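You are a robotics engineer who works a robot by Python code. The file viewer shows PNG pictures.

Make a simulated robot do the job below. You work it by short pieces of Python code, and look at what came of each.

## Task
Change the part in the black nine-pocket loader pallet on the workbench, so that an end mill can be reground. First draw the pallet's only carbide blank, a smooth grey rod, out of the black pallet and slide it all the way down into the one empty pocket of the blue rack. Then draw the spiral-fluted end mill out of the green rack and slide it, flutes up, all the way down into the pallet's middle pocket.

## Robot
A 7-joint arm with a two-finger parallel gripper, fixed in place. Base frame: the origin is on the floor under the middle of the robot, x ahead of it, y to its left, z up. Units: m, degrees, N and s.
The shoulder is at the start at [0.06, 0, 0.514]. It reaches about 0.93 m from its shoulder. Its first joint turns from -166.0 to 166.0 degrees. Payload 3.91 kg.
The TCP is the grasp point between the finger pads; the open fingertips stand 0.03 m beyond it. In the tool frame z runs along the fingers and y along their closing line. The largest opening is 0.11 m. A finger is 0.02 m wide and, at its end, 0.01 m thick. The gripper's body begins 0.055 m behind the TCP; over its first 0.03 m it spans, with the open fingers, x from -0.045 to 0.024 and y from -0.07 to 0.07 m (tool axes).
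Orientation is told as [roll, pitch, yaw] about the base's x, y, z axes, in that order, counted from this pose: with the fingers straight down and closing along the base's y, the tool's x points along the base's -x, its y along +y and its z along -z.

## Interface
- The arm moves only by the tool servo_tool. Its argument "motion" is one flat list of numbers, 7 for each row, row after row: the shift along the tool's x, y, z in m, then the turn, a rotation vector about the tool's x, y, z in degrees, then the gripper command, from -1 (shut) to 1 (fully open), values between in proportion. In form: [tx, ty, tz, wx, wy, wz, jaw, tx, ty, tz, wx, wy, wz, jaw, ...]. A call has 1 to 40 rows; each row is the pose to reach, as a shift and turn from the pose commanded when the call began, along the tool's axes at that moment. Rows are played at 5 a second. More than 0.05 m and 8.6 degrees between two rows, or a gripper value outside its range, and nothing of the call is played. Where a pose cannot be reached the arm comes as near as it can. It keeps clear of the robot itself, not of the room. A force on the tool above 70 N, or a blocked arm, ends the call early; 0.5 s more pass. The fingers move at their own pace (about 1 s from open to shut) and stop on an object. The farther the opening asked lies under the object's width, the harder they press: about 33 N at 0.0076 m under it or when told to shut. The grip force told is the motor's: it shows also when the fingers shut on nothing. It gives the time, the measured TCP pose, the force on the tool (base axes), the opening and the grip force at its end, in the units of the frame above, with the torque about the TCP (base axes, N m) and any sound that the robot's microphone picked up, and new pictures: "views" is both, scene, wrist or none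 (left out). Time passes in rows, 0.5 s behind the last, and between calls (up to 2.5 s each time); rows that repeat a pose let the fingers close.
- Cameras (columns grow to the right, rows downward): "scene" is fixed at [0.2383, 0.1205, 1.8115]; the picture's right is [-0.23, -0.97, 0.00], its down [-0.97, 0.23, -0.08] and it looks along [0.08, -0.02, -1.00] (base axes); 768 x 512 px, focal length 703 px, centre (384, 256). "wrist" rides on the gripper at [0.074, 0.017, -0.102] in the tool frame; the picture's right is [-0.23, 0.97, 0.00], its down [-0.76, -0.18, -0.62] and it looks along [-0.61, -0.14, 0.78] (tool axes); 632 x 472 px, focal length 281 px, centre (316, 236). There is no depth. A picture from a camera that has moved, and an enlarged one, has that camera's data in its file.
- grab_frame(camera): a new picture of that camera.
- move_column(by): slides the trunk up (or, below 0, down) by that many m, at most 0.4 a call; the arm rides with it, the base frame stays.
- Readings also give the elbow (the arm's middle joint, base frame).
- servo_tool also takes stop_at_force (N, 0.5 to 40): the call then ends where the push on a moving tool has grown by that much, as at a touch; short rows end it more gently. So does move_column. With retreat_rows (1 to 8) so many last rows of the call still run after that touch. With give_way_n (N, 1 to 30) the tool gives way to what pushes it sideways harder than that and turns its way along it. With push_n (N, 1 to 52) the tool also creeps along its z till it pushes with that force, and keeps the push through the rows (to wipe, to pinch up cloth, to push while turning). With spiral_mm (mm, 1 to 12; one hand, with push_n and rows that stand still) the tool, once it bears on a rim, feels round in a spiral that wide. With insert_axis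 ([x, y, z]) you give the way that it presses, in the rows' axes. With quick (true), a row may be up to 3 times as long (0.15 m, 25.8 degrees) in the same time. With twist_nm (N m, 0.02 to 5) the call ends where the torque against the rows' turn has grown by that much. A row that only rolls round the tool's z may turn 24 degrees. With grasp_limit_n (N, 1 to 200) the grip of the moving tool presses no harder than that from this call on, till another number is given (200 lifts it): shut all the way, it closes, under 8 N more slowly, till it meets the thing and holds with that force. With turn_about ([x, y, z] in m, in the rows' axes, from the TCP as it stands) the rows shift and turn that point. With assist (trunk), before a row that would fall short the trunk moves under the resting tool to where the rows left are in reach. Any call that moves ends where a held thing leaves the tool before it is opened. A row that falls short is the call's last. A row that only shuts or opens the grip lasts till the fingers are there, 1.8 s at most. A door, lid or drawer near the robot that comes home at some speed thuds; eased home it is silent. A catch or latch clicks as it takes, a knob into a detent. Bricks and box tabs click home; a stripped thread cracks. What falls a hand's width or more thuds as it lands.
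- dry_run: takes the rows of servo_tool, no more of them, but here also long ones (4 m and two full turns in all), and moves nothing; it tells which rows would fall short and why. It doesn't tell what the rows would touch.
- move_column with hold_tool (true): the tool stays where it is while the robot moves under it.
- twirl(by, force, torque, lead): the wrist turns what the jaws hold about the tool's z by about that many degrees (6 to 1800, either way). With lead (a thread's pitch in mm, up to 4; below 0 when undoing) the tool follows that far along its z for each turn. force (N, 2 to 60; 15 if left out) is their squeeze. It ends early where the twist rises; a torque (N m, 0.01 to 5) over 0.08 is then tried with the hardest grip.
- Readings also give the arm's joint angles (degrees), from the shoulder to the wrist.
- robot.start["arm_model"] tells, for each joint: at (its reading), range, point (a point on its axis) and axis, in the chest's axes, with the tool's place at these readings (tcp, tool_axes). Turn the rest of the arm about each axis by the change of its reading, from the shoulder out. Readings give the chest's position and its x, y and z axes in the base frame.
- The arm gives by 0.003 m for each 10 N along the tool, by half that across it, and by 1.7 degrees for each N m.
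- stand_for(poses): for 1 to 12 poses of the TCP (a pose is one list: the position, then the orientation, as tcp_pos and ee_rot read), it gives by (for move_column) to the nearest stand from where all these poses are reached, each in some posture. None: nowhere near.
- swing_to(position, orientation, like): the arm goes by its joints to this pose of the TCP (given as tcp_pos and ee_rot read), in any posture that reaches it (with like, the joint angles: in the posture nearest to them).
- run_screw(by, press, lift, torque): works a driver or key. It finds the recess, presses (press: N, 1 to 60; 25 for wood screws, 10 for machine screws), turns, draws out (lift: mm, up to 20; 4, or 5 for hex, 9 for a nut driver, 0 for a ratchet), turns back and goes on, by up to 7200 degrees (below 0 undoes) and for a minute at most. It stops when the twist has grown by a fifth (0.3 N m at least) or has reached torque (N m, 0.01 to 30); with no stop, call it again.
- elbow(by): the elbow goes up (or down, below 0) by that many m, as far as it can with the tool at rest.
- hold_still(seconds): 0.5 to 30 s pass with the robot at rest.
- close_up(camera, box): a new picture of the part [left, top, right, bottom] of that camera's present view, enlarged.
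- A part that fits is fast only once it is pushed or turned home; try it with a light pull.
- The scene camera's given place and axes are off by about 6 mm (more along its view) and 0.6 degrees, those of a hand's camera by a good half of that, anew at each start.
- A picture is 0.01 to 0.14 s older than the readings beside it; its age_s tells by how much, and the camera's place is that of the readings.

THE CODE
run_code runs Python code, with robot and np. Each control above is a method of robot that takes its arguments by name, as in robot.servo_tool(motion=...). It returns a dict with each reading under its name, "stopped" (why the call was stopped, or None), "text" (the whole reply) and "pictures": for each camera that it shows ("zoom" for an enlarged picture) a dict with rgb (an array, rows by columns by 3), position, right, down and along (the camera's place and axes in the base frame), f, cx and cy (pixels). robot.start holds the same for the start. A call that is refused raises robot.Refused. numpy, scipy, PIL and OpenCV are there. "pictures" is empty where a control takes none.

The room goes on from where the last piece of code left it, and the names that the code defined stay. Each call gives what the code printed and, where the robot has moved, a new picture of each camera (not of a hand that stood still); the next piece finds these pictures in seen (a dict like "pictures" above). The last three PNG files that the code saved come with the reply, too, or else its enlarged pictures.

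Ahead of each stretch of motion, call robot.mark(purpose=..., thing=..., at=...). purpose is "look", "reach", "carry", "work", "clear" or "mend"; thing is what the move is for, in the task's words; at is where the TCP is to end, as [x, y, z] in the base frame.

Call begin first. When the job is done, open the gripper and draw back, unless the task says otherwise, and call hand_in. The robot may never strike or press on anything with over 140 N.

Request:
begin()

```text
The code runs in /workdir/runs/start0.
clock: 0.0
tcp_pos: [0.2432, -0.2091, 0.8307]
ee_rot: [0.1, 0.1, 0.0]
ft_force: [0.3, -0.7, -0.4]
moment: [0.04, 0.01, 0.05]
grip_width: 0.1101
grasp_force: 0.0
joint angles: [26.7, -12.1, -16.1, 82.6, -3.5, 109.0, -43.6]
elbow: [0.019, 0.0072, 0.8876]
trunk travel left (down, up): [-0.069, 0.121]
chest position: [-0.0003, 0.0005, 0.5127]
chest axes: [[1.0, 0.0, 0.0], [0.0, 1.0, -0.0004], [0.0, 0.0004, 1.0]]
at 0 s; pictures: scene, wrist
```

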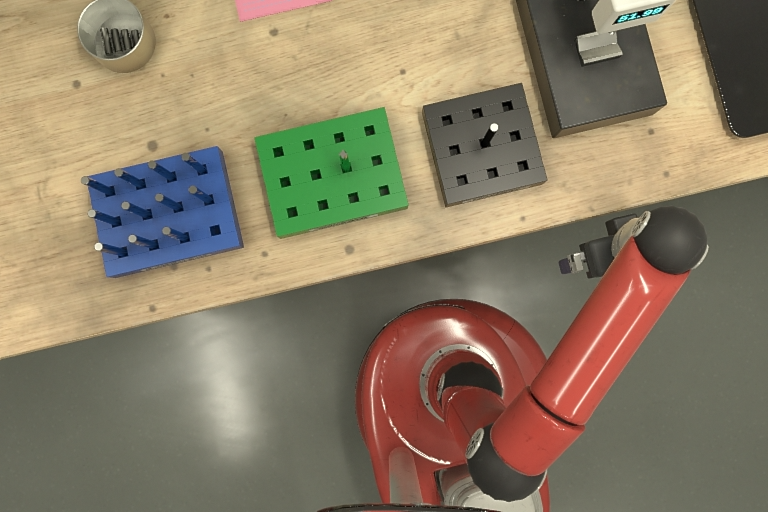

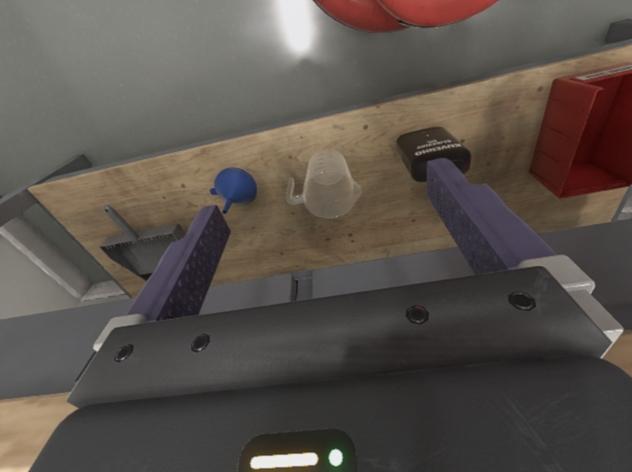

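```python
import numpy as np
from PIL import Image
print({k:v for k,v in robot.start.items() if k not in('pictures','text')})
for n,p in robot.start['pictures'].items():
    print(n,{k:v for k,v in p.items() if k!='rgb'})
Z={}
for n,b in dict(black=[410,70,570,220],green=[250,95,420,245],blue=[70,135,255,285]).items():
    r=robot.close_up(camera='scene',box=b)
    z=r['pictures']['zoom'];Z[n]=z
    print(n,z['rgb'].shape,{k:v for k,v in z.items() if k!='rgb'})
    Image.fromarray(z['rgb']).save(n+'.png')
```

```text
{'stopped': None, 'clock': 0.0, 'tcp_pos': [0.2432, -0.2091, 0.8307], 'ee_rot': [0.1, 0.1, 0.0], 'ft_force': [0.3, -0.7, -0.4], 'moment': [0.04, 0.01, 0.05], 'grip_width': 0.1101, 'grasp_force': 0.0, 'joint angles': [26.7, -12.1, -16.1, 82.6, -3.5, 109.0, -43.6], 'elbow': [0.019, 0.0072, 0.8876], 'trunk travel left (down, up)': [-0.069, 0.121], 'chest position': [-0.0003, 0.0005, 0.5127], 'chest axes': [[1.0, 0.0, 0.0], [0.0, 1.0, -0.0004], [0.0, 0.0004, 1.0]], 'arm_model': {'at': [26.69, -12.09, -16.09, 82.6, -3.53, 108.99, -43.6], 'range': [[-164.0, 164.0], [-84.0, 118.0], [-147.0, 147.0], [2.0, 147.0], [-164.0, 164.0], [-115.0, 115.0], [-172.0, 172.0]], 'point': [[0.06, -0.0001, -0.1673], [0.06, -0.0002, 0.0002], [0.039, 0.0103, 0.1101], [0.0171, 0.0094, 0.374], [0.0823, -0.0559, 0.4458], [0.2432, -0.2091, 0.5223], [0.2432, -0.2091, 0.4523]], 'axis': [[0.0, 0.0004, -1.0], [0.4492, 0.8934, 0.0004], [-0.1871, 0.0937, 0.9779], [0.6737, 0.7367, 0.0583], [0.6848, -0.6521, 0.3253], [0.6896, 0.7242, 0.0001], [0.0, 0.0002, -1.0]], 'slides': [False, False, False, False, False, False, False], 'tcp': [0.2432, -0.2091, 0.3173], 'tool_axes': [[-1.0, -0.0001, 0.0], [-0.0001, 1.0, 0.0002], [0.0, 0.0002, -1.0]]}}
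scene {'position': array([0.2383, 0.1205, 1.8115]), 'right': array([-0.2318, -0.9728,  0.    ]), 'down': array([-0.9695,  0.2311, -0.0822]), 'along': array([ 0.0799, -0.019 , -0.9966]), 'f': 703.4, 'cx': 384.0, 'cy': 256.0, 'age_s': 0.034}
wrist {'position': array([ 0.1687, -0.1908,  0.9325]), 'right': array([ 2.280e-01,  9.737e-01, -8.000e-04]), 'down': array([ 0.7608, -0.1776,  0.6242]), 'along': array([ 0.6076, -0.1428, -0.7813]), 'f': 280.6, 'cx': 316.0, 'cy': 236.0, 'age_s': 0.057}
black (512, 768, 3) {'position': array([0.2383, 0.1205, 1.8115]), 'right': array([-0.2318, -0.9728,  0.    ]), 'down': array([-0.9695,  0.2311, -0.0822]), 'along': array([ 0.0799, -0.019 , -0.9966]), 'f': 2400.8, 'cx': 22.2, 'cy': 634.9, 'age_s': 0.034}
green (512, 768, 3) {'position': array([0.2383, 0.1205, 1.8115]), 'right': array([-0.2318, -0.9728,  0.    ]), 'down': array([-0.9695,  0.2311, -0.0822]), 'along': array([ 0.0799, -0.019 , -0.9966]), 'f': 2400.8, 'cx': 551.3, 'cy': 549.5, 'age_s': 0.034}
blue (512, 768, 3) {'position': array([0.2383, 0.1205, 1.8115]), 'right': array([-0.2318, -0.9728,  0.    ]), 'down': array([-0.9695,  0.2311, -0.0822]), 'along': array([ 0.0799, -0.019 , -0.9966]), 'f': 2400.8, 'cx': 1140.1, 'cy': 413.0, 'age_s': 0.034}
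at 0 s; pictures: black.png, green.png, blue.png
```

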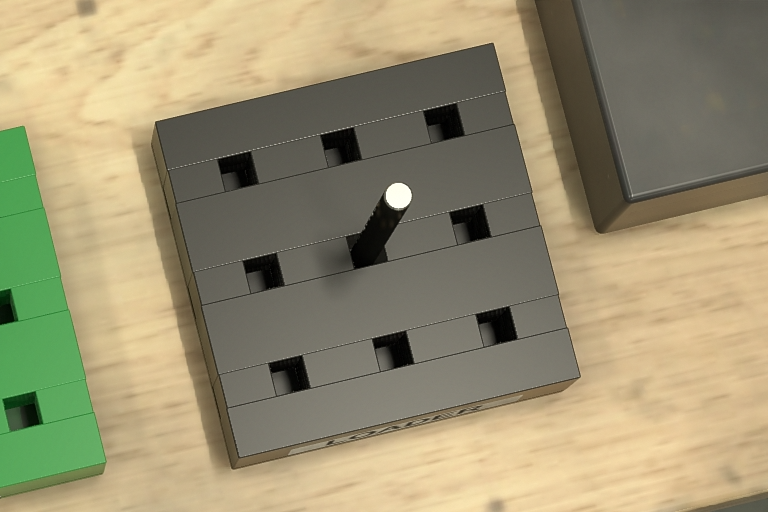

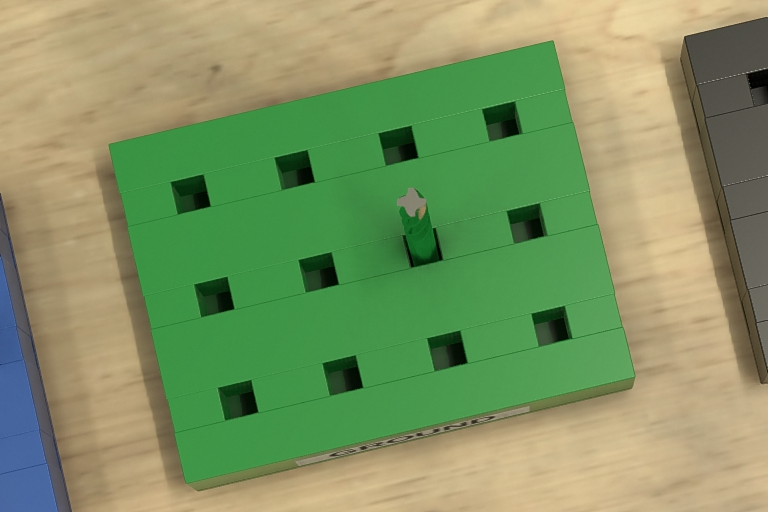

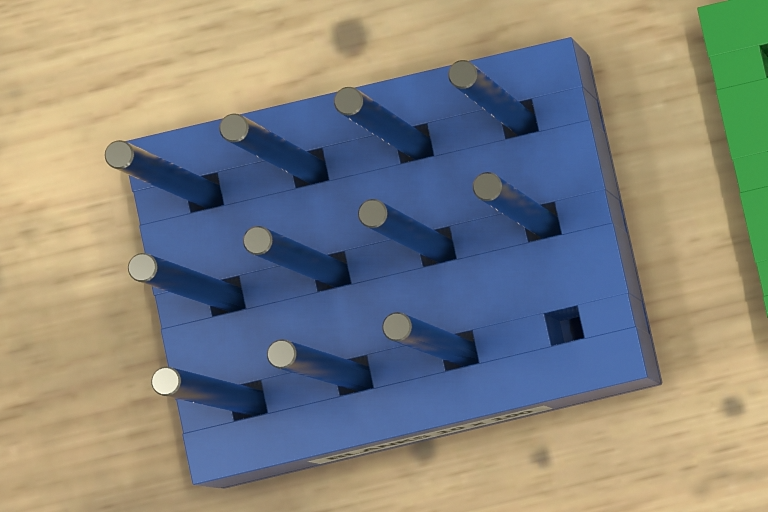

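```python
def cu(n,c,w=128,cam='scene'):
    h=w*2/3 if cam=='scene' else w*472/632
    r=robot.close_up(camera=cam,box=[c[0]-w/2,c[1]-h/2,c[0]+w/2,c[1]+h/2])
    z=r['pictures']['zoom'];Z[n]=z
    print(n,z['rgb'].shape,{k:v for k,v in z.items() if k in('f','cx','cy')})
    Image.fromarray(z['rgb']).save(n+'.png')
    return z
cu('b2',(488,138),96);cu('g2',(345,165),96);cu('l2',(196,238),110)
```

```text
b2 (512, 768, 3) {'f': 5626.8, 'cx': -448.0, 'cy': 1200.0}
g2 (512, 768, 3) {'f': 5626.8, 'cx': 696.0, 'cy': 984.0}
l2 (512, 768, 3) {'f': 4906.2, 'cx': 1695.4, 'cy': 381.6}
at 0 s; pictures: b2.png, g2.png, l2.png
```

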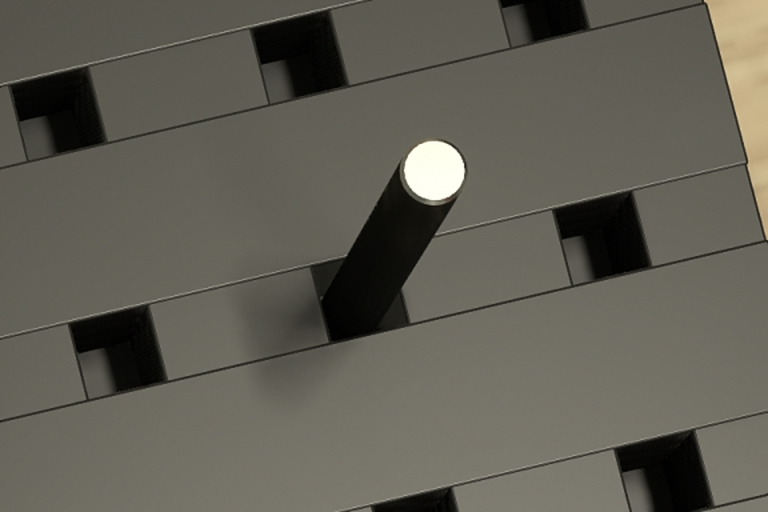

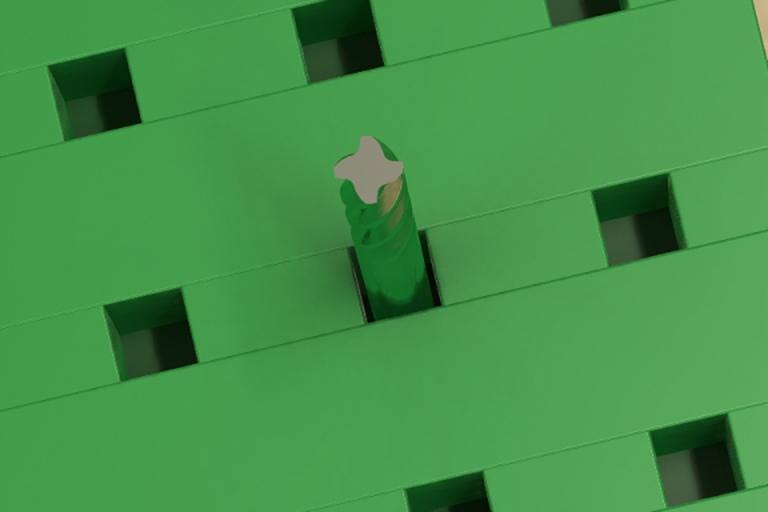

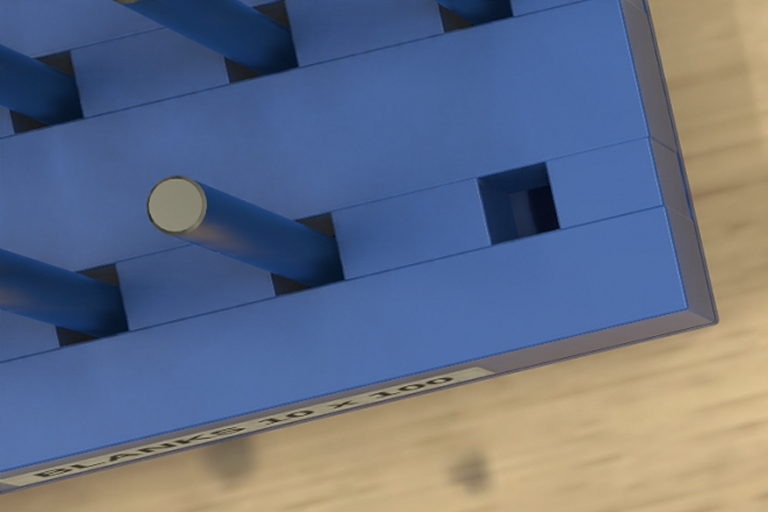

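```python
def ray(p,u,v):
    d=np.array(p['along'])+np.array(p['right'])*(u-p['cx'])/p['f']+np.array(p['down'])*(v-p['cy'])/p['f']
    return np.array(p['position']),d
def atz(p,u,v,z):
    o,d=ray(p,u,v);return o+d*(z-o[2])/d[2]
def proj(p,X):
    d=np.array(X)-p['position'];a=d@p['along']
    return np.array([p['cx']+p['f']*(d@p['right'])/a,p['cy']+p['f']*(d@p['down'])/a])
np.set_printoptions(precision=4,suppress=True)
o,d=ray(Z['b2'],434,172);print(o+d*5626.8*.01/67)
o,d=ray(Z['l2'],177,205);print(o+d*4906.2*.01/59.5)
o,d=ray(Z['g2'],369,170);print(o+d*5626.8*.01/68)
for zt in (0.88,0.90,0.92):
    print('z',zt)
    print(' black', [atz(Z['black'],*q,zt)[:2] for q in [(156,122),(493,43),(580,377),(238,458)]])
    print(' black mid', [atz(Z['b2'],*q,zt)[:2] for q in [(311,266),(330,343),(410,324)]])
    print(' green', [atz(Z['g2'],*q,zt)[:2] for q in [(347,248),(426,229),(442,305),(364,323)]])
    print(' blue', [atz(Z['l2'],*q,zt)[:2] for q in [(477,178),(546,162),(560,228),(491,245)]])
    print(' blue n', [atz(Z['l2'],*q,zt)[:2] for q in [(331,212),(344,279),(275,296)]])
    for dz in (.065,.07,.075):
        print('  tops',dz,atz(Z['b2'],434,172,zt+dz),atz(Z['g2'],369,170,zt+dz),atz(Z['l2'],177,205,zt+dz))
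    for dz in (.025,.03,.035,.04):
        print('  corner',dz,atz(Z['l2'],688,309,zt),atz(Z['l2'],718,322,zt-dz))
cu('gauge',(620,60),240);cu('hand',(620,250),200)
```

```text
[ 0.4236 -0.059   0.9871]
[0.3921 0.3462 0.9922]
[0.4316 0.1239 0.9967]
z 0.88
 black [array([0.4991, 0.0039]), array([ 0.4992, -0.134 ]), array([ 0.3611, -0.134 ]), array([0.361 , 0.0044])]
 black mid [array([ 0.4369, -0.0582]), array([ 0.4234, -0.0581]), array([ 0.4234, -0.072 ])]
 green [array([0.4472, 0.131 ]), array([0.4473, 0.1174]), array([0.4341, 0.1177]), array([0.4341, 0.1311])]
 blue [array([0.405 , 0.3203]), array([0.4049, 0.3068]), array([0.3919, 0.3069]), array([0.3917, 0.3204])]
 blue n [array([0.405 , 0.3488]), array([0.3919, 0.3491]), array([0.3917, 0.3626])]
  tops 0.065 [ 0.4331 -0.0682  0.945 ] [0.4439 0.1241 0.945 ] [0.401  0.3592 0.945 ]
  tops 0.07 [ 0.432  -0.0671  0.95  ] [0.4427 0.1241 0.95  ] [0.4    0.3578 0.95  ]
  tops 0.075 [ 0.4309 -0.066   0.955 ] [0.4415 0.1241 0.955 ] [0.3991 0.3565 0.955 ]
  corner 0.025 [0.371  0.2864 0.88  ] [0.3707 0.2857 0.855 ]
  corner 0.03 [0.371  0.2864 0.88  ] [0.3714 0.2866 0.85  ]
  corner 0.035 [0.371  0.2864 0.88  ] [0.3721 0.2875 0.845 ]
  corner 0.04 [0.371  0.2864 0.88  ] [0.3728 0.2883 0.84  ]
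z 0.9
 black [array([0.4935, 0.0064]), array([ 0.4936, -0.1285]), array([ 0.3584, -0.1285]), array([0.3584, 0.0069])]
 black mid [array([ 0.4326, -0.0544]), array([ 0.4194, -0.0543]), array([ 0.4194, -0.0679])]
 green [array([0.4427, 0.1308]), array([0.4428, 0.1174]), array([0.4299, 0.1178]), array([0.4299, 0.1309])]
 blue [array([0.4014, 0.316 ]), array([0.4013, 0.3028]), array([0.3886, 0.3029]), array([0.3885, 0.3161])]
 blue n [array([0.4015, 0.3439]), array([0.3886, 0.3442]), array([0.3884, 0.3574])]
  tops 0.065 [ 0.4286 -0.0638  0.965 ] [0.4391 0.124  0.965 ] [0.3972 0.3537 0.965 ]
  tops 0.07 [ 0.4275 -0.0627  0.97  ] [0.4379 0.124  0.97  ] [0.3963 0.3523 0.97  ]
  tops 0.075 [ 0.4264 -0.0616  0.975 ] [0.4368 0.124  0.975 ] [0.3953 0.351  0.975 ]
  corner 0.025 [0.3682 0.2829 0.9   ] [0.368  0.2823 0.875 ]
  corner 0.03 [0.3682 0.2829 0.9   ] [0.3687 0.2831 0.87  ]
  corner 0.035 [0.3682 0.2829 0.9   ] [0.3694 0.284  0.865 ]
  corner 0.04 [0.3682 0.2829 0.9   ] [0.37   0.2849 0.86  ]
z 0.92
 black [array([0.4879, 0.0089]), array([ 0.488 , -0.1231]), array([ 0.3558, -0.123 ]), array([0.3558, 0.0094])]
 black mid [array([ 0.4284, -0.0505]), array([ 0.4154, -0.0505]), array([ 0.4154, -0.0637])]
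 green [array([0.4382, 0.1305]), array([0.4383, 0.1175]), array([0.4257, 0.1178]), array([0.4257, 0.1307])]
 blue [array([0.3978, 0.3117]), array([0.3978, 0.2988]), array([0.3853, 0.2989]), array([0.3852, 0.3118])]
 blue n [array([0.3979, 0.339 ]), array([0.3853, 0.3393]), array([0.3851, 0.3522])]
  tops 0.065 [ 0.4241 -0.0594  0.985 ] [0.4344 0.1239 0.985 ] [0.3935 0.3482 0.985 ]
  tops 0.07 [ 0.423  -0.0584  0.99  ] [0.4332 0.1239 0.99  ] [0.3925 0.3468 0.99  ]
  tops 0.075 [ 0.4219 -0.0573  0.995 ] [0.432  0.1239 0.995 ] [0.3916 0.3454 0.995 ]
  corner 0.025 [0.3653 0.2793 0.92  ] [0.3652 0.2788 0.895 ]
  corner 0.03 [0.3653 0.2793 0.92  ] [0.3659 0.2797 0.89  ]
  corner 0.035 [0.3653 0.2793 0.92  ] [0.3666 0.2806 0.885 ]
  corner 0.04 [0.3653 0.2793 0.92  ] [0.3673 0.2814 0.88  ]
Traceback (most recent call last):
  File "code3", line 25, in <module>
    cu('gauge',(620,60),240);cu('hand',(620,250),200)
    ~~^^^^^^^^^^^^^^^^^^^^^^
  File "code2", line 4, in cu
    r=robot.close_up(camera=cam,box=[c[0]-w/2,c[1]-h/2,c[0]+w/2,c[1]+h/2])
Refused: -20.0 is not a number from 0 to 512
at 0 s; pictures: none, as the robot has not moved
```

```python
cu('gauge',(620,85),240);cu('hand',(620,235),200)
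S=robot.start['pictures']['scene']
print('edge',[atz(S,*q,.892) for q in [(0,358),(384,268),(768,178)]])
print('gauge base',[atz(S,*q,.892) for q in [(553,138)]],[atz(S,*q,.94) for q in [(562,128),(667,104)]])
B=np.array([.422,-.057]);G=np.array([.432,.124]);L=np.array([.3915,.305])
for th in (0,20,30,40,45,50,60):
    poses=[[*p,z,0,-th,0] for p in (B,G,L) for z in (.95,1.03)]
    r=robot.stand_for(poses=poses);print(th,r['text'])
```

```text
gauge (512, 768, 3) {'f': 2250.7, 'cx': -371.2, 'cy': 803.2}
hand (512, 768, 3) {'f': 2699.5, 'cx': -521.8, 'cy': 336.6}
edge [array([0.2983, 0.6179, 0.892 ]), array([0.2967, 0.1066, 0.892 ]), array([ 0.295 , -0.4156,  0.892 ])]
gauge base [array([ 0.4131, -0.1522,  0.892 ])] [array([ 0.4138, -0.1523,  0.94  ]), array([ 0.4129, -0.2893,  0.94  ])]
0 by: None
20 by: None
30 by: None
40 by: 0.1
45 by: 0.1
50 by: 0.1
60 by: 0.1
at 0 s; pictures: scene, wrist, gauge.png, hand.png
```

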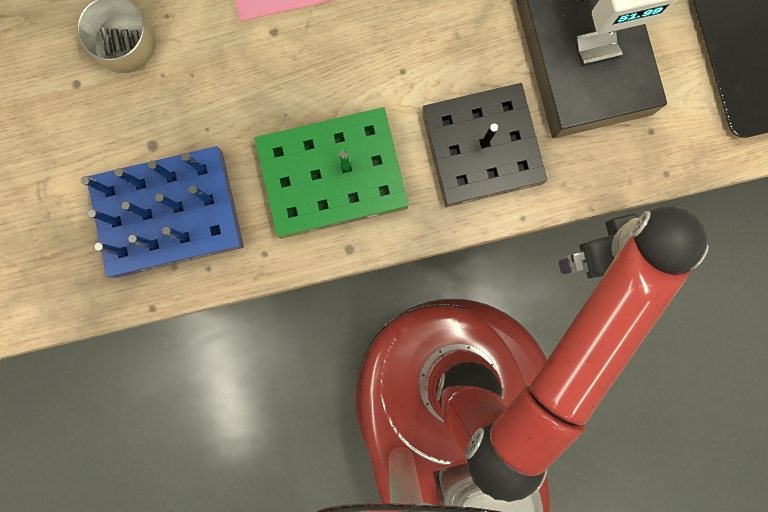

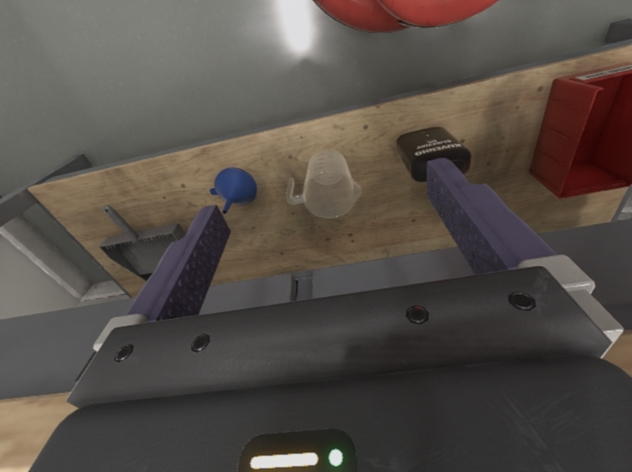

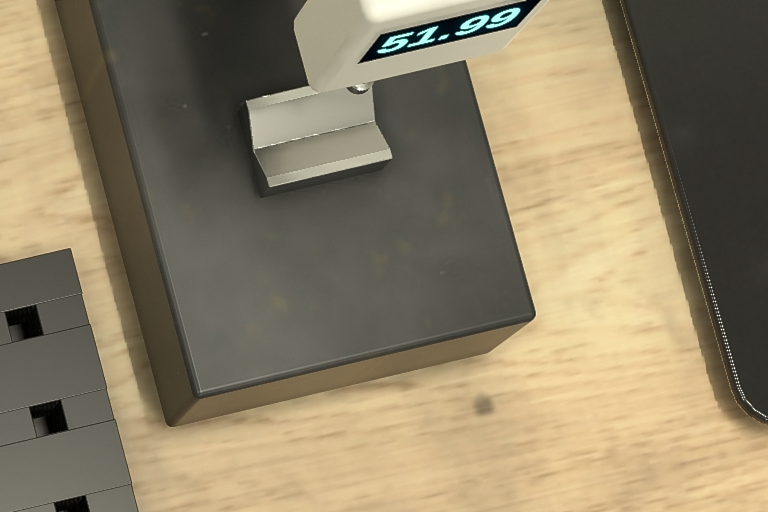

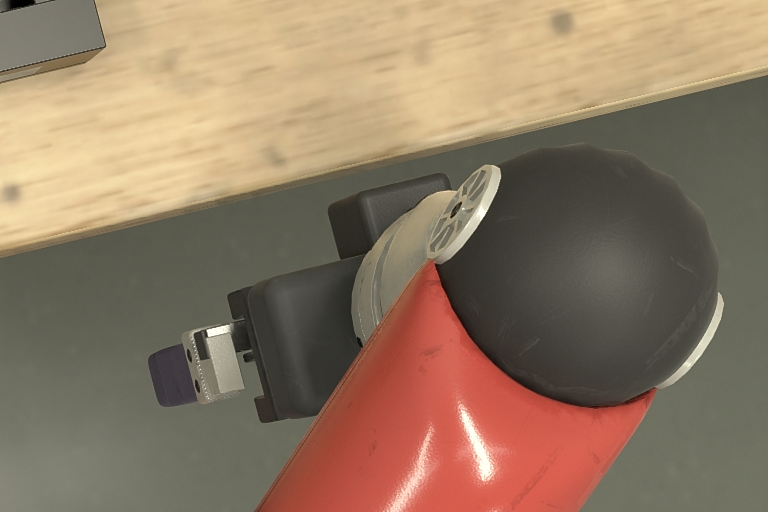

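```python
from scipy.spatial.transform import Rotation as Rot, Slerp
from scipy.optimize import least_squares
from scipy.interpolate import CubicSpline
print([atz(Z['hand'],*q,.8007) for q in [(149,355),(160,405)]])
R0=np.diag([-1.,1,-1])
def Rof(rpy): return Rot.from_euler('xyz',rpy,degrees=True).as_matrix()@R0
M=robot.start['arm_model']
def fk(q,chest):
    R=np.eye(3);t=np.zeros(3);pts=[]
    for i in range(7):
        p=np.array(M['point'][i]);a=np.array(M['axis'][i]);a/=np.linalg.norm(a)
        pts.append(R@p+t+chest)
        Ri=Rot.from_rotvec(a*np.radians(q[i]-M['at'][i])).as_matrix()
        t=t+R@(p-Ri@p);R=R@Ri
    return R@np.array(M['tcp'])+t+chest,R@np.array(M['tool_axes']).T,pts
def ik(p,R,q0,chest):
    lo,hi=np.array(M['range']).T
    def f(q):
        a,b,_=fk(q,chest)
        return np.r_[(a-p)*1000,np.degrees(Rot.from_matrix(b@R.T).as_rotvec())*3,(q-q0)*.01]
    s=least_squares(f,q0,bounds=(lo,hi));return s.x,np.abs(s.fun[:6]).max()
for th in (45,50,55):
  q=np.array(M['at']);ch=np.array([0,0,.5127+.11])
  for p in [(.37,-.057,1.0),(*B,.965),(*B,1.02),(.36,.124,1.03),(*L,1.02),(*L,.965),(*G,.95),(*G,1.0),(*B,1.0)]:
    q,e=ik(np.array(p),Rof([0,-th,0]),q,ch);print(th,np.array(p),q.round(0),round(e,2),fk(q,ch)[2][3])
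```

```text
[array([ 0.2542, -0.1422,  0.8007]), array([ 0.2351, -0.1415,  0.8007])]
45 [ 0.37  -0.057  1.   ] [ 23. -26.   2.  93.  17.  70. -21.] 0.0 [-0.0589  0.0516  0.9762]
45 [ 0.422 -0.057  0.965] [ 23. -21.   5.  97.  16.  62. -20.] 0.0 [-0.032   0.0421  0.9854]
45 [ 0.422 -0.057  1.02 ] [ 23. -18.   5.  84.  15.  71. -17.] 0.0 [-0.01    0.0338  0.9911]
45 [0.36  0.124 1.03 ] [ 29. -29.  29.  84.  12.  76.   4.] 0.0 [-0.0618  0.0898  0.9675]
45 [0.3915 0.305  1.02  ] [ 63. -33.  65.  65.  22.  82.  17.] 0.0 [0.0048 0.1874 0.9445]
45 [0.3915 0.305  0.965 ] [ 56. -37.  61.  79.  24.  73.  16.] 0.0 [-0.0308  0.1955  0.9313]
45 [0.432 0.124 0.95 ] [ 49. -31.  41.  96.  25.  62.  -6.] 0.0 [-0.0324  0.1418  0.959 ]
45 [0.432 0.124 1.   ] [ 51. -27.  42.  85.  23.  70.  -4.] 0.0 [-0.0122  0.131   0.9682]
45 [ 0.422 -0.057  1.   ] [ 51. -21.  20.  89.  29.  71. -28.] 0.0 [0.0045 0.0875 0.9847]
50 [ 0.37  -0.057  1.   ] [ 23. -28.   1.  97.  19.  65. -23.] 0.0 [-0.0728  0.0576  0.9703]
50 [ 0.422 -0.057  0.965] [ 23. -24.   4. 100.  19.  56. -22.] 0.0 [-0.0456  0.0478  0.9809]
50 [ 0.422 -0.057  1.02 ] [ 24. -20.   5.  88.  18.  64. -19.] 0.0 [-0.0252  0.0408  0.9872]
50 [0.36  0.124 1.03 ] [ 31. -32.  28.  88.  16.  70.   2.] 0.0 [-0.0775  0.1044  0.9573]
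50 [0.3915 0.305  1.02  ] [ 60. -36.  61.  70.  23.  76.  16.] 0.0 [-0.0149  0.1948  0.936 ]
50 [0.3915 0.305  0.965 ] [ 54. -40.  58.  83.  25.  67.  15.] 0.0 [-0.0475  0.203   0.9209]
50 [0.432 0.124 0.95 ] [ 46. -33.  39. 100.  26.  56.  -7.] 0.0 [-0.0475  0.1443  0.9534]
50 [0.432 0.124 1.   ] [ 48. -30.  39.  89.  24.  63.  -5.] 0.0 [-0.0285  0.1358  0.9625]
50 [ 0.422 -0.057  1.   ] [ 46. -23.  16.  93.  31.  65. -30.] 0.0 [-0.0121  0.0895  0.9813]
55 [ 0.37  -0.057  1.   ] [ 23. -31.   1. 101.  22.  59. -25.] 0.0 [-0.0862  0.0623  0.9641]
55 [ 0.422 -0.057  0.965] [ 23. -26.   3. 104.  22.  50. -25.] 0.0 [-0.0585  0.0518  0.9763]
55 [ 0.422 -0.057  1.02 ] [ 24. -23.   4.  93.  21.  58. -22.] 0.0 [-0.0395  0.0467  0.9829]
55 [0.36  0.124 1.03 ] [ 33. -36.  27.  92.  19.  64.  -1.] 0.0 [-0.0916  0.1176  0.9467]
55 [0.3915 0.305  1.02  ] [ 58. -40.  57.  74.  25.  70.  15.] 0.0 [-0.0324  0.2048  0.9247]
55 [0.3915 0.305  0.965 ] [ 53. -44.  56.  87.  27.  62.  14.] 0.0 [-0.0625  0.213   0.9079]
55 [0.432 0.124 0.95 ] [ 44. -35.  37. 104.  28.  50.  -8.] 0.0 [-0.0611  0.148   0.947 ]
55 [0.432 0.124 1.   ] [ 46. -32.  37.  93.  26.  57.  -6.] 0.0 [-0.0432  0.1416  0.9559]
55 [ 0.422 -0.057  1.   ] [ 42. -25.  13.  97.  33.  59. -32.] 0.0 [-0.0276  0.0909  0.9774]
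at 0 s; pictures: none, as the robot has not moved
```

```python
TH=50;RG=Rof([0,-TH,0]);ZT=RG[:,2]
def jaw(w): return float(np.clip(w/.11*2-1,-1,1))
def show(r):
    print({k:v for k,v in r.items() if k not in('pictures','text','chest axes')})
def rows_for(p0,Rc,ps,Rs,js):
    out=[]
    for p,R,j in zip(ps,Rs,js):
        out+=list(Rc.T@(np.array(p)-p0))+list(np.degrees(Rot.from_matrix(Rc.T@R).as_rotvec()))+[j]
    return [float(x) for x in out]
def ease(n):
    t=np.arange(1,n+1)/n;return t*t*(3-2*t)
def bez(P,s):
    P=[np.array(p,float) for p in P]
    while len(P)>1: P=[a*(1-s)+b*s for a,b in zip(P[:-1],P[1:])]
    return P[0]
def plan(p0,Rc,ctrl,R1,j0,j1,n):
    s=ease(n);sl=Slerp([0,1],Rot.from_matrix([Rc,R1]))
    return rows_for(p0,Rc,[bez([p0]+ctrl,x) for x in s],[sl(x).as_matrix() for x in s],[j0+(j1-j0)*x for x in s])
pre=np.array([.421,-.059,.965])-.075*ZT
robot.mark(purpose='reach',thing='carbide blank',at=pre.tolist())
r=robot.move_column(by=.11);show(r)
p0=np.array(r['tcp_pos']);Rc=Rof(r['ee_rot'])
m=plan(p0,Rc,[(.255,-.13,1.03),pre],RG,1,jaw(.04),12)
d=robot.dry_run(motion=m);print(d['text'])
```

```text
{'stopped': None, 'clock': 1.8, 'tcp_pos': [0.2429, -0.2074, 0.9411], 'ee_rot': [0.0, 0.1, 0.0], 'ft_force': [0.8, 0.3, 0.5], 'moment': [-0.02, -0.01, -0.01], 'grip_width': 0.1101, 'grasp_force': 0.0, 'joint angles': [27.0, -12.1, -15.8, 82.6, -3.5, 109.0, -43.6], 'elbow': [0.0164, 0.0107, 0.9972], 'trunk travel left (down, up)': [-0.179, 0.011], 'chest position': [0.0003, 0.0005, 0.6245]}
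every row is in reach
at 2 s; pictures: scene, wrist
```

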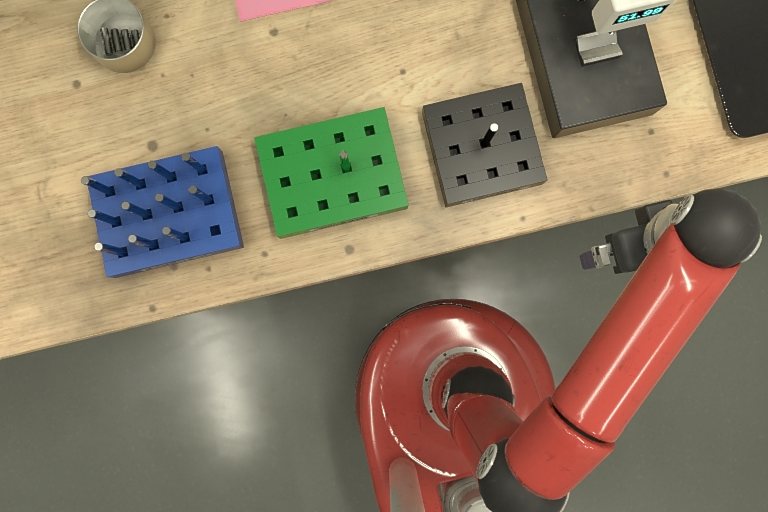

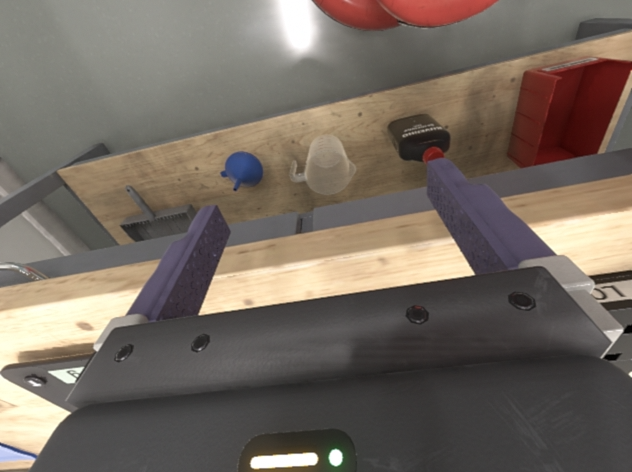

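```python
W0=seen['wrist']
o,d=ray(W0,330,256);e=o+d*(.296-o[0])/d[0];print('edge',e)
assert e[2]<.915
r=robot.servo_tool(motion=m);show(r)
W1=robot.grab_frame(camera='wrist')['pictures']['wrist'];r1=r
print({k:v for k,v in W1.items() if k!='rgb'})
c=proj(W1,[.422,-.057,.945]);print(c)
cu('w1',c,260,'wrist')
```

```text
edge [ 0.296  -0.2111  0.9028]
{'stopped': None, 'clock': 5.3, 'tcp_pos': [0.3645, -0.0608, 1.0139], 'ee_rot': [0.3, -50.2, -0.1], 'ft_force': [-0.7, 0.2, 0.1], 'moment': [0.01, 0.04, 0.02], 'grip_width': 0.0408, 'grasp_force': 0.0, 'joint angles': [22.6, -28.0, -0.1, 94.5, 18.9, 66.8, -22.7], 'elbow': [-0.0702, 0.0552, 0.9726], "joints allow a turn about the tool's z of": [10.0, -210.0], 'trunk travel left (down, up)': [-0.179, 0.011], 'chest position': [0.0001, 0.001, 0.6245]}
{'position': array([ 0.2395, -0.0438,  1.0218]), 'right': array([0.1443, 0.9738, 0.176 ]), 'down': array([ 0.0084, -0.1791,  0.9838]), 'along': array([ 0.9895, -0.1405, -0.034 ]), 'f': 280.6, 'cx': 316.0, 'cy': 236.0, 'age_s': 0.053}
[315.9451 127.3403]
w1 (472, 632, 3) {'f': 682.0, 'cx': 316.2, 'cy': 500.1}
at 5 s; pictures: scene, wrist, w1.png
```

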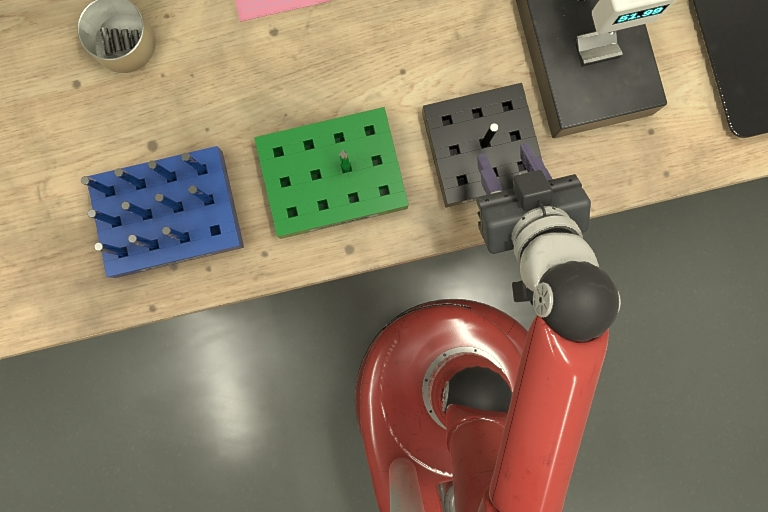

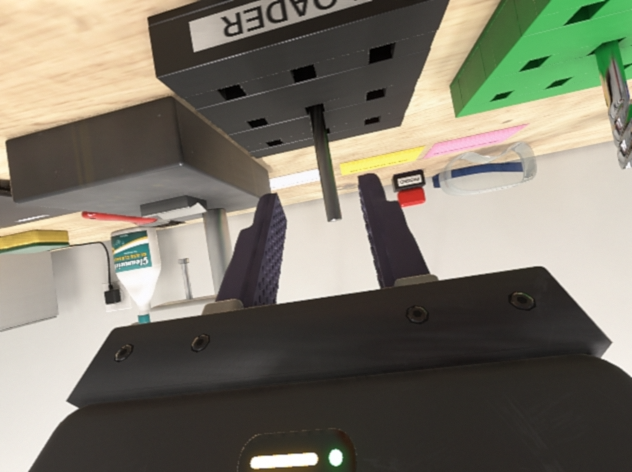

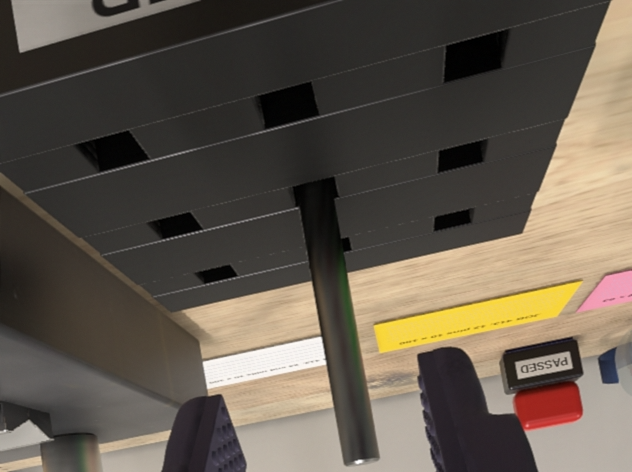

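```python
cu('s1',(503,155),110)
cu('w1f',(325,205),170,'wrist')
cu('w1g',(540,100),184,'wrist')
```

```text
s1 (512, 768, 3) {'f': 4906.2, 'cx': -446.1, 'cy': 960.5}
w1f (472, 632, 3) {'f': 1042.8, 'cx': 282.6, 'cy': 351.2}
w1g (472, 632, 3) {'f': 963.7, 'cx': -453.4, 'cy': 703.1}
at 5 s; pictures: s1.png, w1f.png, w1g.png
```

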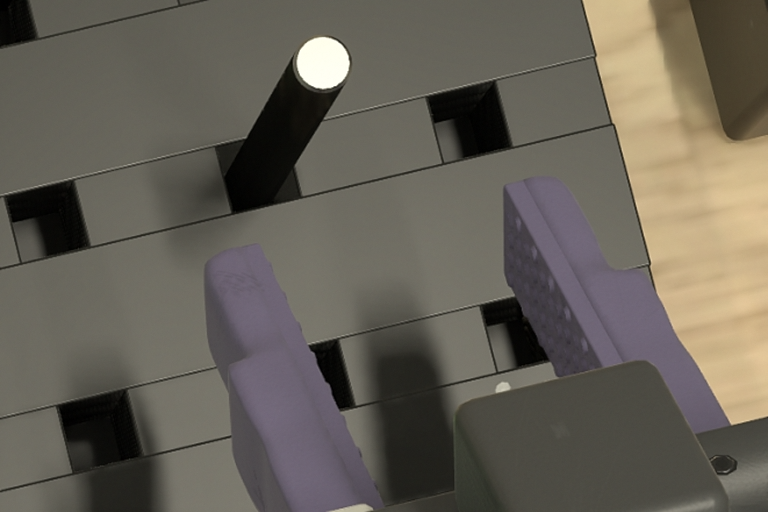

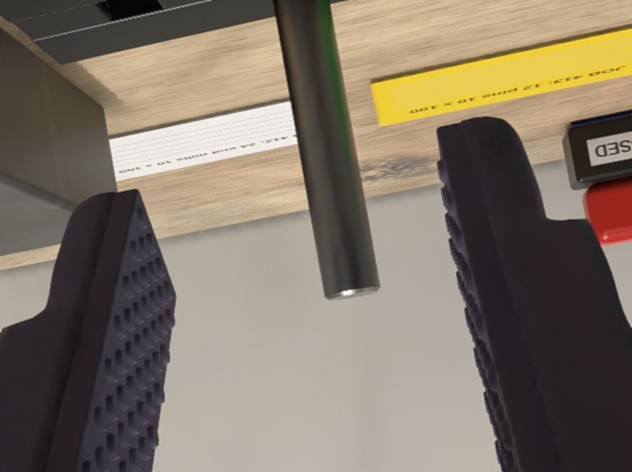

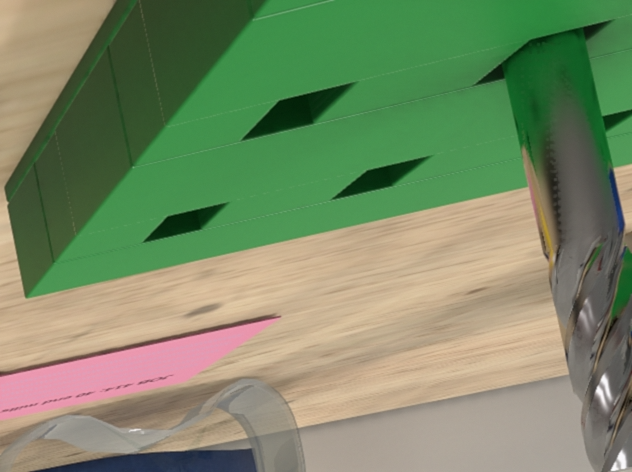

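```python
OBS=[]  # (pic name, kind, spec, uv, sigma)
POSE={'w1':r1,'w1f':r1,'w1g':r1,'s1':r1}
SC=[(1,1),(1,-1),(-1,-1),(-1,1)];WC=[(-1,-1),(-1,1),(1,1),(1,-1)]
def addp(pic,rack,ij,pts,sig=1.2):
    for s,q in zip(WC if pic[0]=='w' else SC,pts):
        if q is not None: OBS.append((pic,'pocket',(rack,ij,s),q,sig))
addp('b2',0,(0,0),[(311,266),None,(410,324),(330,343)])
addp('b2',0,(0,1),[(69,323),(149,304),(167,381),(87,400)])
addp('b2',0,(0,-1),[(553,209),(633,190),(652,267),(572,286)])
addp('b2',0,(1,0),[(251,29),(331,10),(349,86),(269,105)])
addp('b2',0,(1,1),[(9,85),(89,66),(107,142),(27,161)])
addp('b2',0,(-1,-1),[(614,448),(694,429)])
addp('g2',1,(0,0),[(347,248),(426,229),(442,305),(364,323)])
addp('g2',1,(0,1),[(104,306),(182,288),(199,363),(121,381)])
addp('g2',1,(0,-1),[(591,191),(669,173),(687,248),(609,267)])
addp('g2',1,(1,1),[(48,66),(126,48),(143,123),(65,141)])
addp('g2',1,(-1,-1),[(649,431),(727,413),(745,488),(667,507)])
addp('l2',2,(0,0),[(477,178),(546,162),(560,228),(491,245)])
addp('l2',2,(0,1),[None,(331,212),(344,279),(275,296)])
addp('l2',2,(0,2),[None,(116,263),(129,330),(60,347)])
addp('l2',2,(1,1),[None,None,(298,67),(229,83)])
addp('w1',0,(-1,0),[(258,96),(311,82),(320,115),(264,129)])
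addp('w1',0,(-1,1),[(445,46),(510,29),(502,68),(443,83)])
addp('w1',0,(-1,-1),[(77,144),(128,131),(150,159),(100,171)])
addp('w1',0,(0,1),[(439,151),(488,139),(484,162),(438,173)])
addp('w1',0,(0,-1),[(147,222),(189,212),(203,229),(162,239)])
addp('w1',0,(0,0),[(292,187),(335,176),(339,196),(296,207)])
addp('w1',0,(1,1),[(435,216),(474,208),(472,223),(434,232)])
addp('w1',0,(1,-1),[(194,273),(230,264),(239,276),(204,285)])
addp('w1g',1,(0,-1),[(279,99),(357,82),(314,123),(241,141)],2)
addp('w1g',1,(1,-1),[(167,217),(230,202),(203,229),(143,242)],2)
addp('w1g',1,(1,0),[(364,171),(433,155),(395,185),(331,199)],2)
addp('w1g',1,(0,0),[(530,40),(614,20),None,(474,85)],2)
OBS+=[('w1f','top',(0,(0,0)),(352,292),2),('b2','top',(0,(0,0)),(434,172),2),('g2','top',(1,(0,0)),(369,170),2),('l2','top',(2,(0,1)),(177,205),2)]
OBS+=[('w1f','fing',(1,1),(437,128),2.5),('w1f','fing',(1,-1),(137,189),2.5),('w1f','fing',(-1,-1),(175,296),3),
      ('s1','fing',(-1,1),(258,243),2),('s1','fing',(-1,-1),(503,184),2),('s1','fing',(1,-1),(504,277),3)]
x0=np.r_[np.zeros(12),B,0,G,0,L,0,.92,.04,.0065,.075,.03,.01,0]
sg=np.r_[[.006,.006,.012],[.0105]*3,[.0035]*3,[.006]*3,[.05,.05,.1]*3,.05,.01,.002,.01,.001,.001,.001]
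def keys(): 
    k=[]
    for v in POSE.values():
        if v['clock'] not in k:k.append(v['clock'])
    return k
def tool(x,pic):
    r=POSE[pic];i=28+6*keys().index(r['clock']);e=x[i:i+6] if len(x)>i else np.zeros(6)
    return np.array(r['tcp_pos']),Rof(r['ee_rot']),e[:3],Rot.from_rotvec(e[3:]).as_matrix()
def cam(x,pic):
    p=Z[pic];q={k:p[k] for k in('f','cx','cy')}
    if pic[0]=='w':
        t,R,dt,dR=tool(x,pic)
        D=dR@Rot.from_rotvec(R@x[9:12]).as_matrix();q['position']=t+dt+dR@(p['position']+R@x[6:9]-t)
    else:
        D=Rot.from_rotvec(x[3:6]).as_matrix();q['position']=p['position']+x[:3]
    for k in('right','down','along'):q[k]=D@p[k]
    return q
def rackpt(x,k,a,b,z):
    cx,cy,yw=x[12+3*k:15+3*k];c,s=np.cos(yw),np.sin(yw)
    return np.array([cx+c*a-s*b,cy+s*a+c*b,z])
def point(x,pic,kind,sp):
    zt,pit,hw,h,fz,fx,fy=x[21:28]
    if kind=='pocket': k,ij,s=sp;return rackpt(x,k,ij[0]*pit+s[0]*hw,ij[1]*pit+s[1]*hw,zt)
    if kind=='top': k,ij=sp;return rackpt(x,k,ij[0]*pit,ij[1]*pit,zt+h)
    t,R,dt,dR=tool(x,pic);w=POSE[pic]['grip_width']
    return t+dt+dR@R@np.array([sp[0]*fx,sp[1]*(w/2+fy),fz])
def BA():
    n=len(keys());xx=np.r_[x0,np.zeros(6*n)];ss=np.r_[sg,([.0002]*3+[.0015]*3)*n]
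    def f(x):
        C={p:cam(x,p) for p in {o[0] for o in OBS}}
        return np.r_[np.concatenate([(proj(C[p],point(x,p,k,sp))-uv)/s for p,k,sp,uv,s in OBS]),(x-xx)/ss]
    s=least_squares(f,xx,x_scale=ss,loss='soft_l1');x=s.x;sd=np.sqrt(np.diag(np.linalg.inv(s.jac.T@s.jac)))
    res=s.fun[:2*len(OBS)].reshape(-1,2);print('rms',res.std())
    for o,e in zip(OBS,res):
        if np.abs(e).max()>2:print(o,e)
    print('scene',x[:6],'wrist',x[6:12])
    for k in range(3):print('rack',k,x[12+3*k:15+3*k],sd[12+3*k:15+3*k])
    print('zt,pit,hw,h,fz,fx,fy',x[21:28],sd[21:28]);return x
X=BA()
```

```text
rms 0.8879231878041589
('b2', 'pocket', (0, (1, 0), (1, -1)), (331, 10), 1.2) [-2.2399  0.3561]
('w1', 'pocket', (0, (-1, 0), (-1, -1)), (258, 96), 1.2) [-5.0063  0.4679]
('w1', 'pocket', (0, (-1, -1), (-1, -1)), (77, 144), 1.2) [-3.0582  0.0619]
('w1', 'pocket', (0, (0, 0), (-1, -1)), (292, 187), 1.2) [-3.6326 -0.203 ]
('w1g', 'pocket', (1, (1, 0), (-1, -1)), (364, 171), 2) [ 2.3294 -0.8465]
('w1g', 'pocket', (1, (1, 0), (1, 1)), (395, 185), 2) [-2.0369  0.9412]
scene [ 0.0003 -0.0015 -0.0007 -0.0002 -0.0006 -0.0015] wrist [ 0.003  -0.0014  0.0009  0.0029  0.0038 -0.0045]
rack 0 [ 0.4204 -0.0571 -0.0011] [0.001  0.0003 0.0053]
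rack 1 [ 0.4306  0.122  -0.001 ] [0.0014 0.0021 0.0053]
rack 2 [ 0.391   0.3012 -0.0014] [0.0021 0.0042 0.0057]
zt,pit,hw,h,fz,fx,fy [0.9297 0.0398 0.0063 0.0744 0.0299 0.0097 0.0009] [0.0011 0.0005 0.0001 0.0009 0.001  0.0003 0.0003]
at 5 s; pictures: none, as the robot has not moved
```

```python
cur=r
def go(ctrl,w0,w1,n,R1=None,extra=[],**kw):
    global cur
    p0=np.array(cur['tcp_pos']);Rc=Rof(cur['ee_rot'])
    m=plan(p0,Rc,[np.array(c) for c in ctrl],Rc if R1 is None else R1,jaw(w0),jaw(w1),n)
    for w in extra: m+=m[-7:-1]+[jaw(w)]
    cur=robot.servo_tool(motion=m,**kw)
    print({k:cur[k] for k in('stopped','clock','tcp_pos','ee_rot','ft_force','moment','grip_width','grasp_force','joint angles')},[ (k,v) for k,v in cur.items() if 'sound' in k or 'mean' in k])
    return cur
gp=np.array([.4204,-.0571,.972])-.007*ZT
robot.mark(purpose='reach',thing='carbide blank',at=gp.tolist())
go([gp],.04,.026,6)
r2=cur
W2=robot.grab_frame(camera='wrist')['pictures']['wrist']
c=proj(W2,[.4204,-.0571,.955]);print(c)
cu('w2',c,300,'wrist');cu('s2',(488,138),110)
POSE['w2']=POSE['s2']=r2
```

```text
{'stopped': None, 'clock': 7.6, 'tcp_pos': [0.414, -0.0578, 0.9764], 'ee_rot': [-0.2, -50.1, 0.1], 'ft_force': [0.1, -0.1, -1.0], 'moment': [-0.03, 0.01, -0.01], 'grip_width': 0.027, 'grasp_force': 0.0, 'joint angles': [22.3, -24.3, 3.0, 99.2, 18.7, 57.7, -22.1]} []
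[311.0654 184.6113]
w2 (472, 632, 3) {'f': 591.1, 'cx': 326.3, 'cy': 344.3}
s2 (512, 768, 3) {'f': 4906.2, 'cx': -341.4, 'cy': 1079.1}
at 8 s; pictures: scene, wrist, w2.png, s2.png
```

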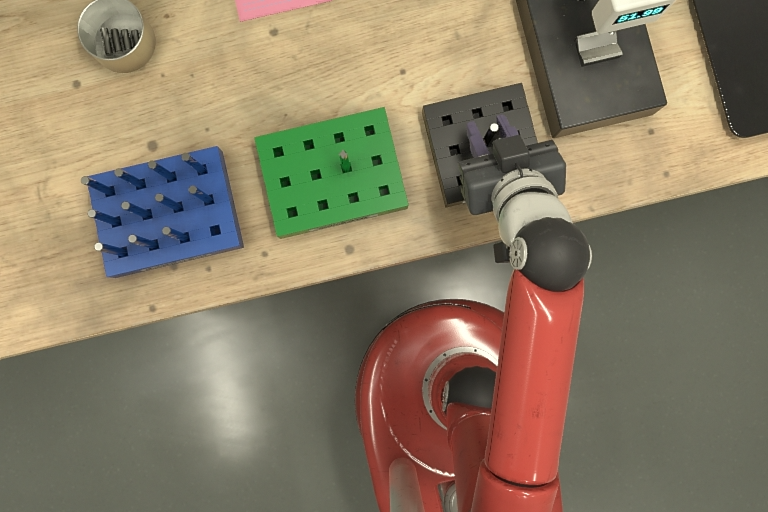

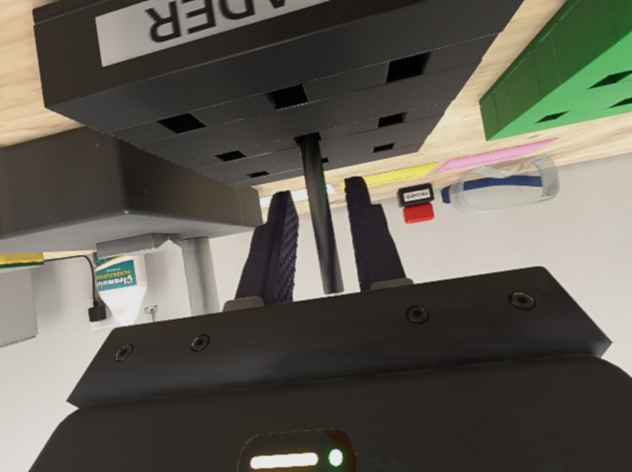

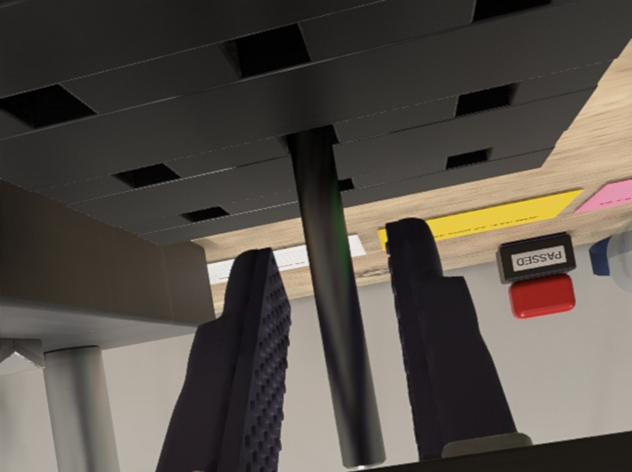

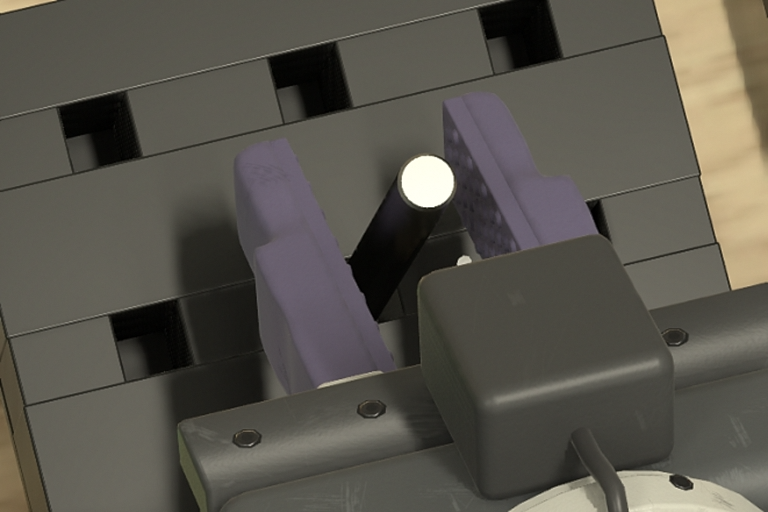

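```python
addp('w2',0,(-1,0),[None,(299,24),(312,62),(240,79)])
addp('w2',0,(-1,-1),[None,(58,85),(97,114),(33,129)])
addp('w2',0,(0,-1),[(112,175),(162,162),(181,176),(133,188)])
addp('w2',0,(0,1),[(457,96),(520,82),(511,104),(455,117)])
addp('w2',0,(1,1),[(447,157),(493,147),(488,160),(446,169)])
addp('w2',0,(1,-1),[(180,214),(219,205),(230,214),(193,222)])
OBS+=[('w2','top',(0,(0,0)),(364,464),2),('w2','fing',(1,1),(385,224),1.5),('w2','fing',(1,-1),(270,248),1.5),
 ('s2','fing',(-1,1),(286,138),2),('s2','fing',(-1,-1),(443,100),2)]
OBS=[o for o in OBS if not(o[0]=='w1' and o[3] in[(258,96),(77,144),(292,187)])]
X=BA()
```

```text
rms 0.8469375261204666
('b2', 'pocket', (0, (1, 0), (1, -1)), (331, 10), 1.2) [-2.5031  0.4285]
('w1g', 'pocket', (1, (1, 0), (-1, -1)), (364, 171), 2) [ 2.3186 -0.7904]
('w1g', 'pocket', (1, (1, 0), (1, 1)), (395, 185), 2) [-2.1217  1.02  ]
('w2', 'pocket', (0, (-1, -1), (1, -1)), (33, 129), 1.2) [2.252  0.7553]
('w2', 'pocket', (0, (0, -1), (1, -1)), (133, 188), 1.2) [2.0574 0.4458]
scene [-0.0005 -0.0017 -0.0011 -0.0005 -0.0012  0.0012] wrist [ 0.0027 -0.0023  0.0014  0.0002  0.0029 -0.0074]
rack 0 [ 0.4205 -0.057   0.0024] [0.0009 0.0003 0.0047]
rack 1 [0.4302 0.122  0.0019] [0.0012 0.0012 0.0048]
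rack 2 [0.3901 0.3011 0.0015] [0.0019 0.0025 0.0052]
zt,pit,hw,h,fz,fx,fy [0.9296 0.0398 0.0063 0.0744 0.0299 0.0096 0.0009] [0.0008 0.0003 0.     0.0006 0.001  0.0002 0.0002]
at 8 s; pictures: none, as the robot has not moved
```

```python
g1=np.array(cur['tcp_pos'])+[0,.0007,0]
robot.mark(purpose='reach',thing='carbide blank',at=g1.tolist())
go([g1],0,0,1,extra=[0,0])
rg=cur
assert .005<cur['grip_width']<.012
up=np.array(cur['tcp_pos'])+[0,0,.045]
robot.mark(purpose='carry',thing='carbide blank',at=up.tolist())
go([up],0,0,7,stop_at_force=12)
r3=cur
cu('w3',(311,150),300,'wrist');cu('s3',(495,135),110)
POSE['w3']=POSE['s3']=r3
```

```text
{'stopped': None, 'clock': 8.5, 'tcp_pos': [0.4141, -0.0575, 0.9772], 'ee_rot': [-0.4, -50.2, 0.4], 'ft_force': [-0.2, 0.1, 0.3], 'moment': [-0.03, -0.02, 0.02], 'grip_width': 0.0094, 'grasp_force': 33.0, 'joint angles': [22.3, -24.4, 3.2, 99.3, 18.5, 57.6, -22.0]} [('mean force', [0.18, -0.82, 0.6])]
{'stopped': None, 'clock': 10.9, 'tcp_pos': [0.4152, -0.0557, 1.0211], 'ee_rot': [-0.2, -50.2, 0.1], 'ft_force': [0.0, -0.4, -0.6], 'moment': [-0.01, -0.01, 0.01], 'grip_width': 0.0094, 'grasp_force': 33.6, 'joint angles': [22.6, -21.3, 3.3, 89.0, 17.3, 64.5, -19.5]} []
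w3 (472, 632, 3) {'f': 591.1, 'cx': 326.5, 'cy': 417.2}
s3 (512, 768, 3) {'f': 4906.2, 'cx': -390.3, 'cy': 1100.0}
at 11 s; pictures: scene, wrist, w3.png, s3.png
```

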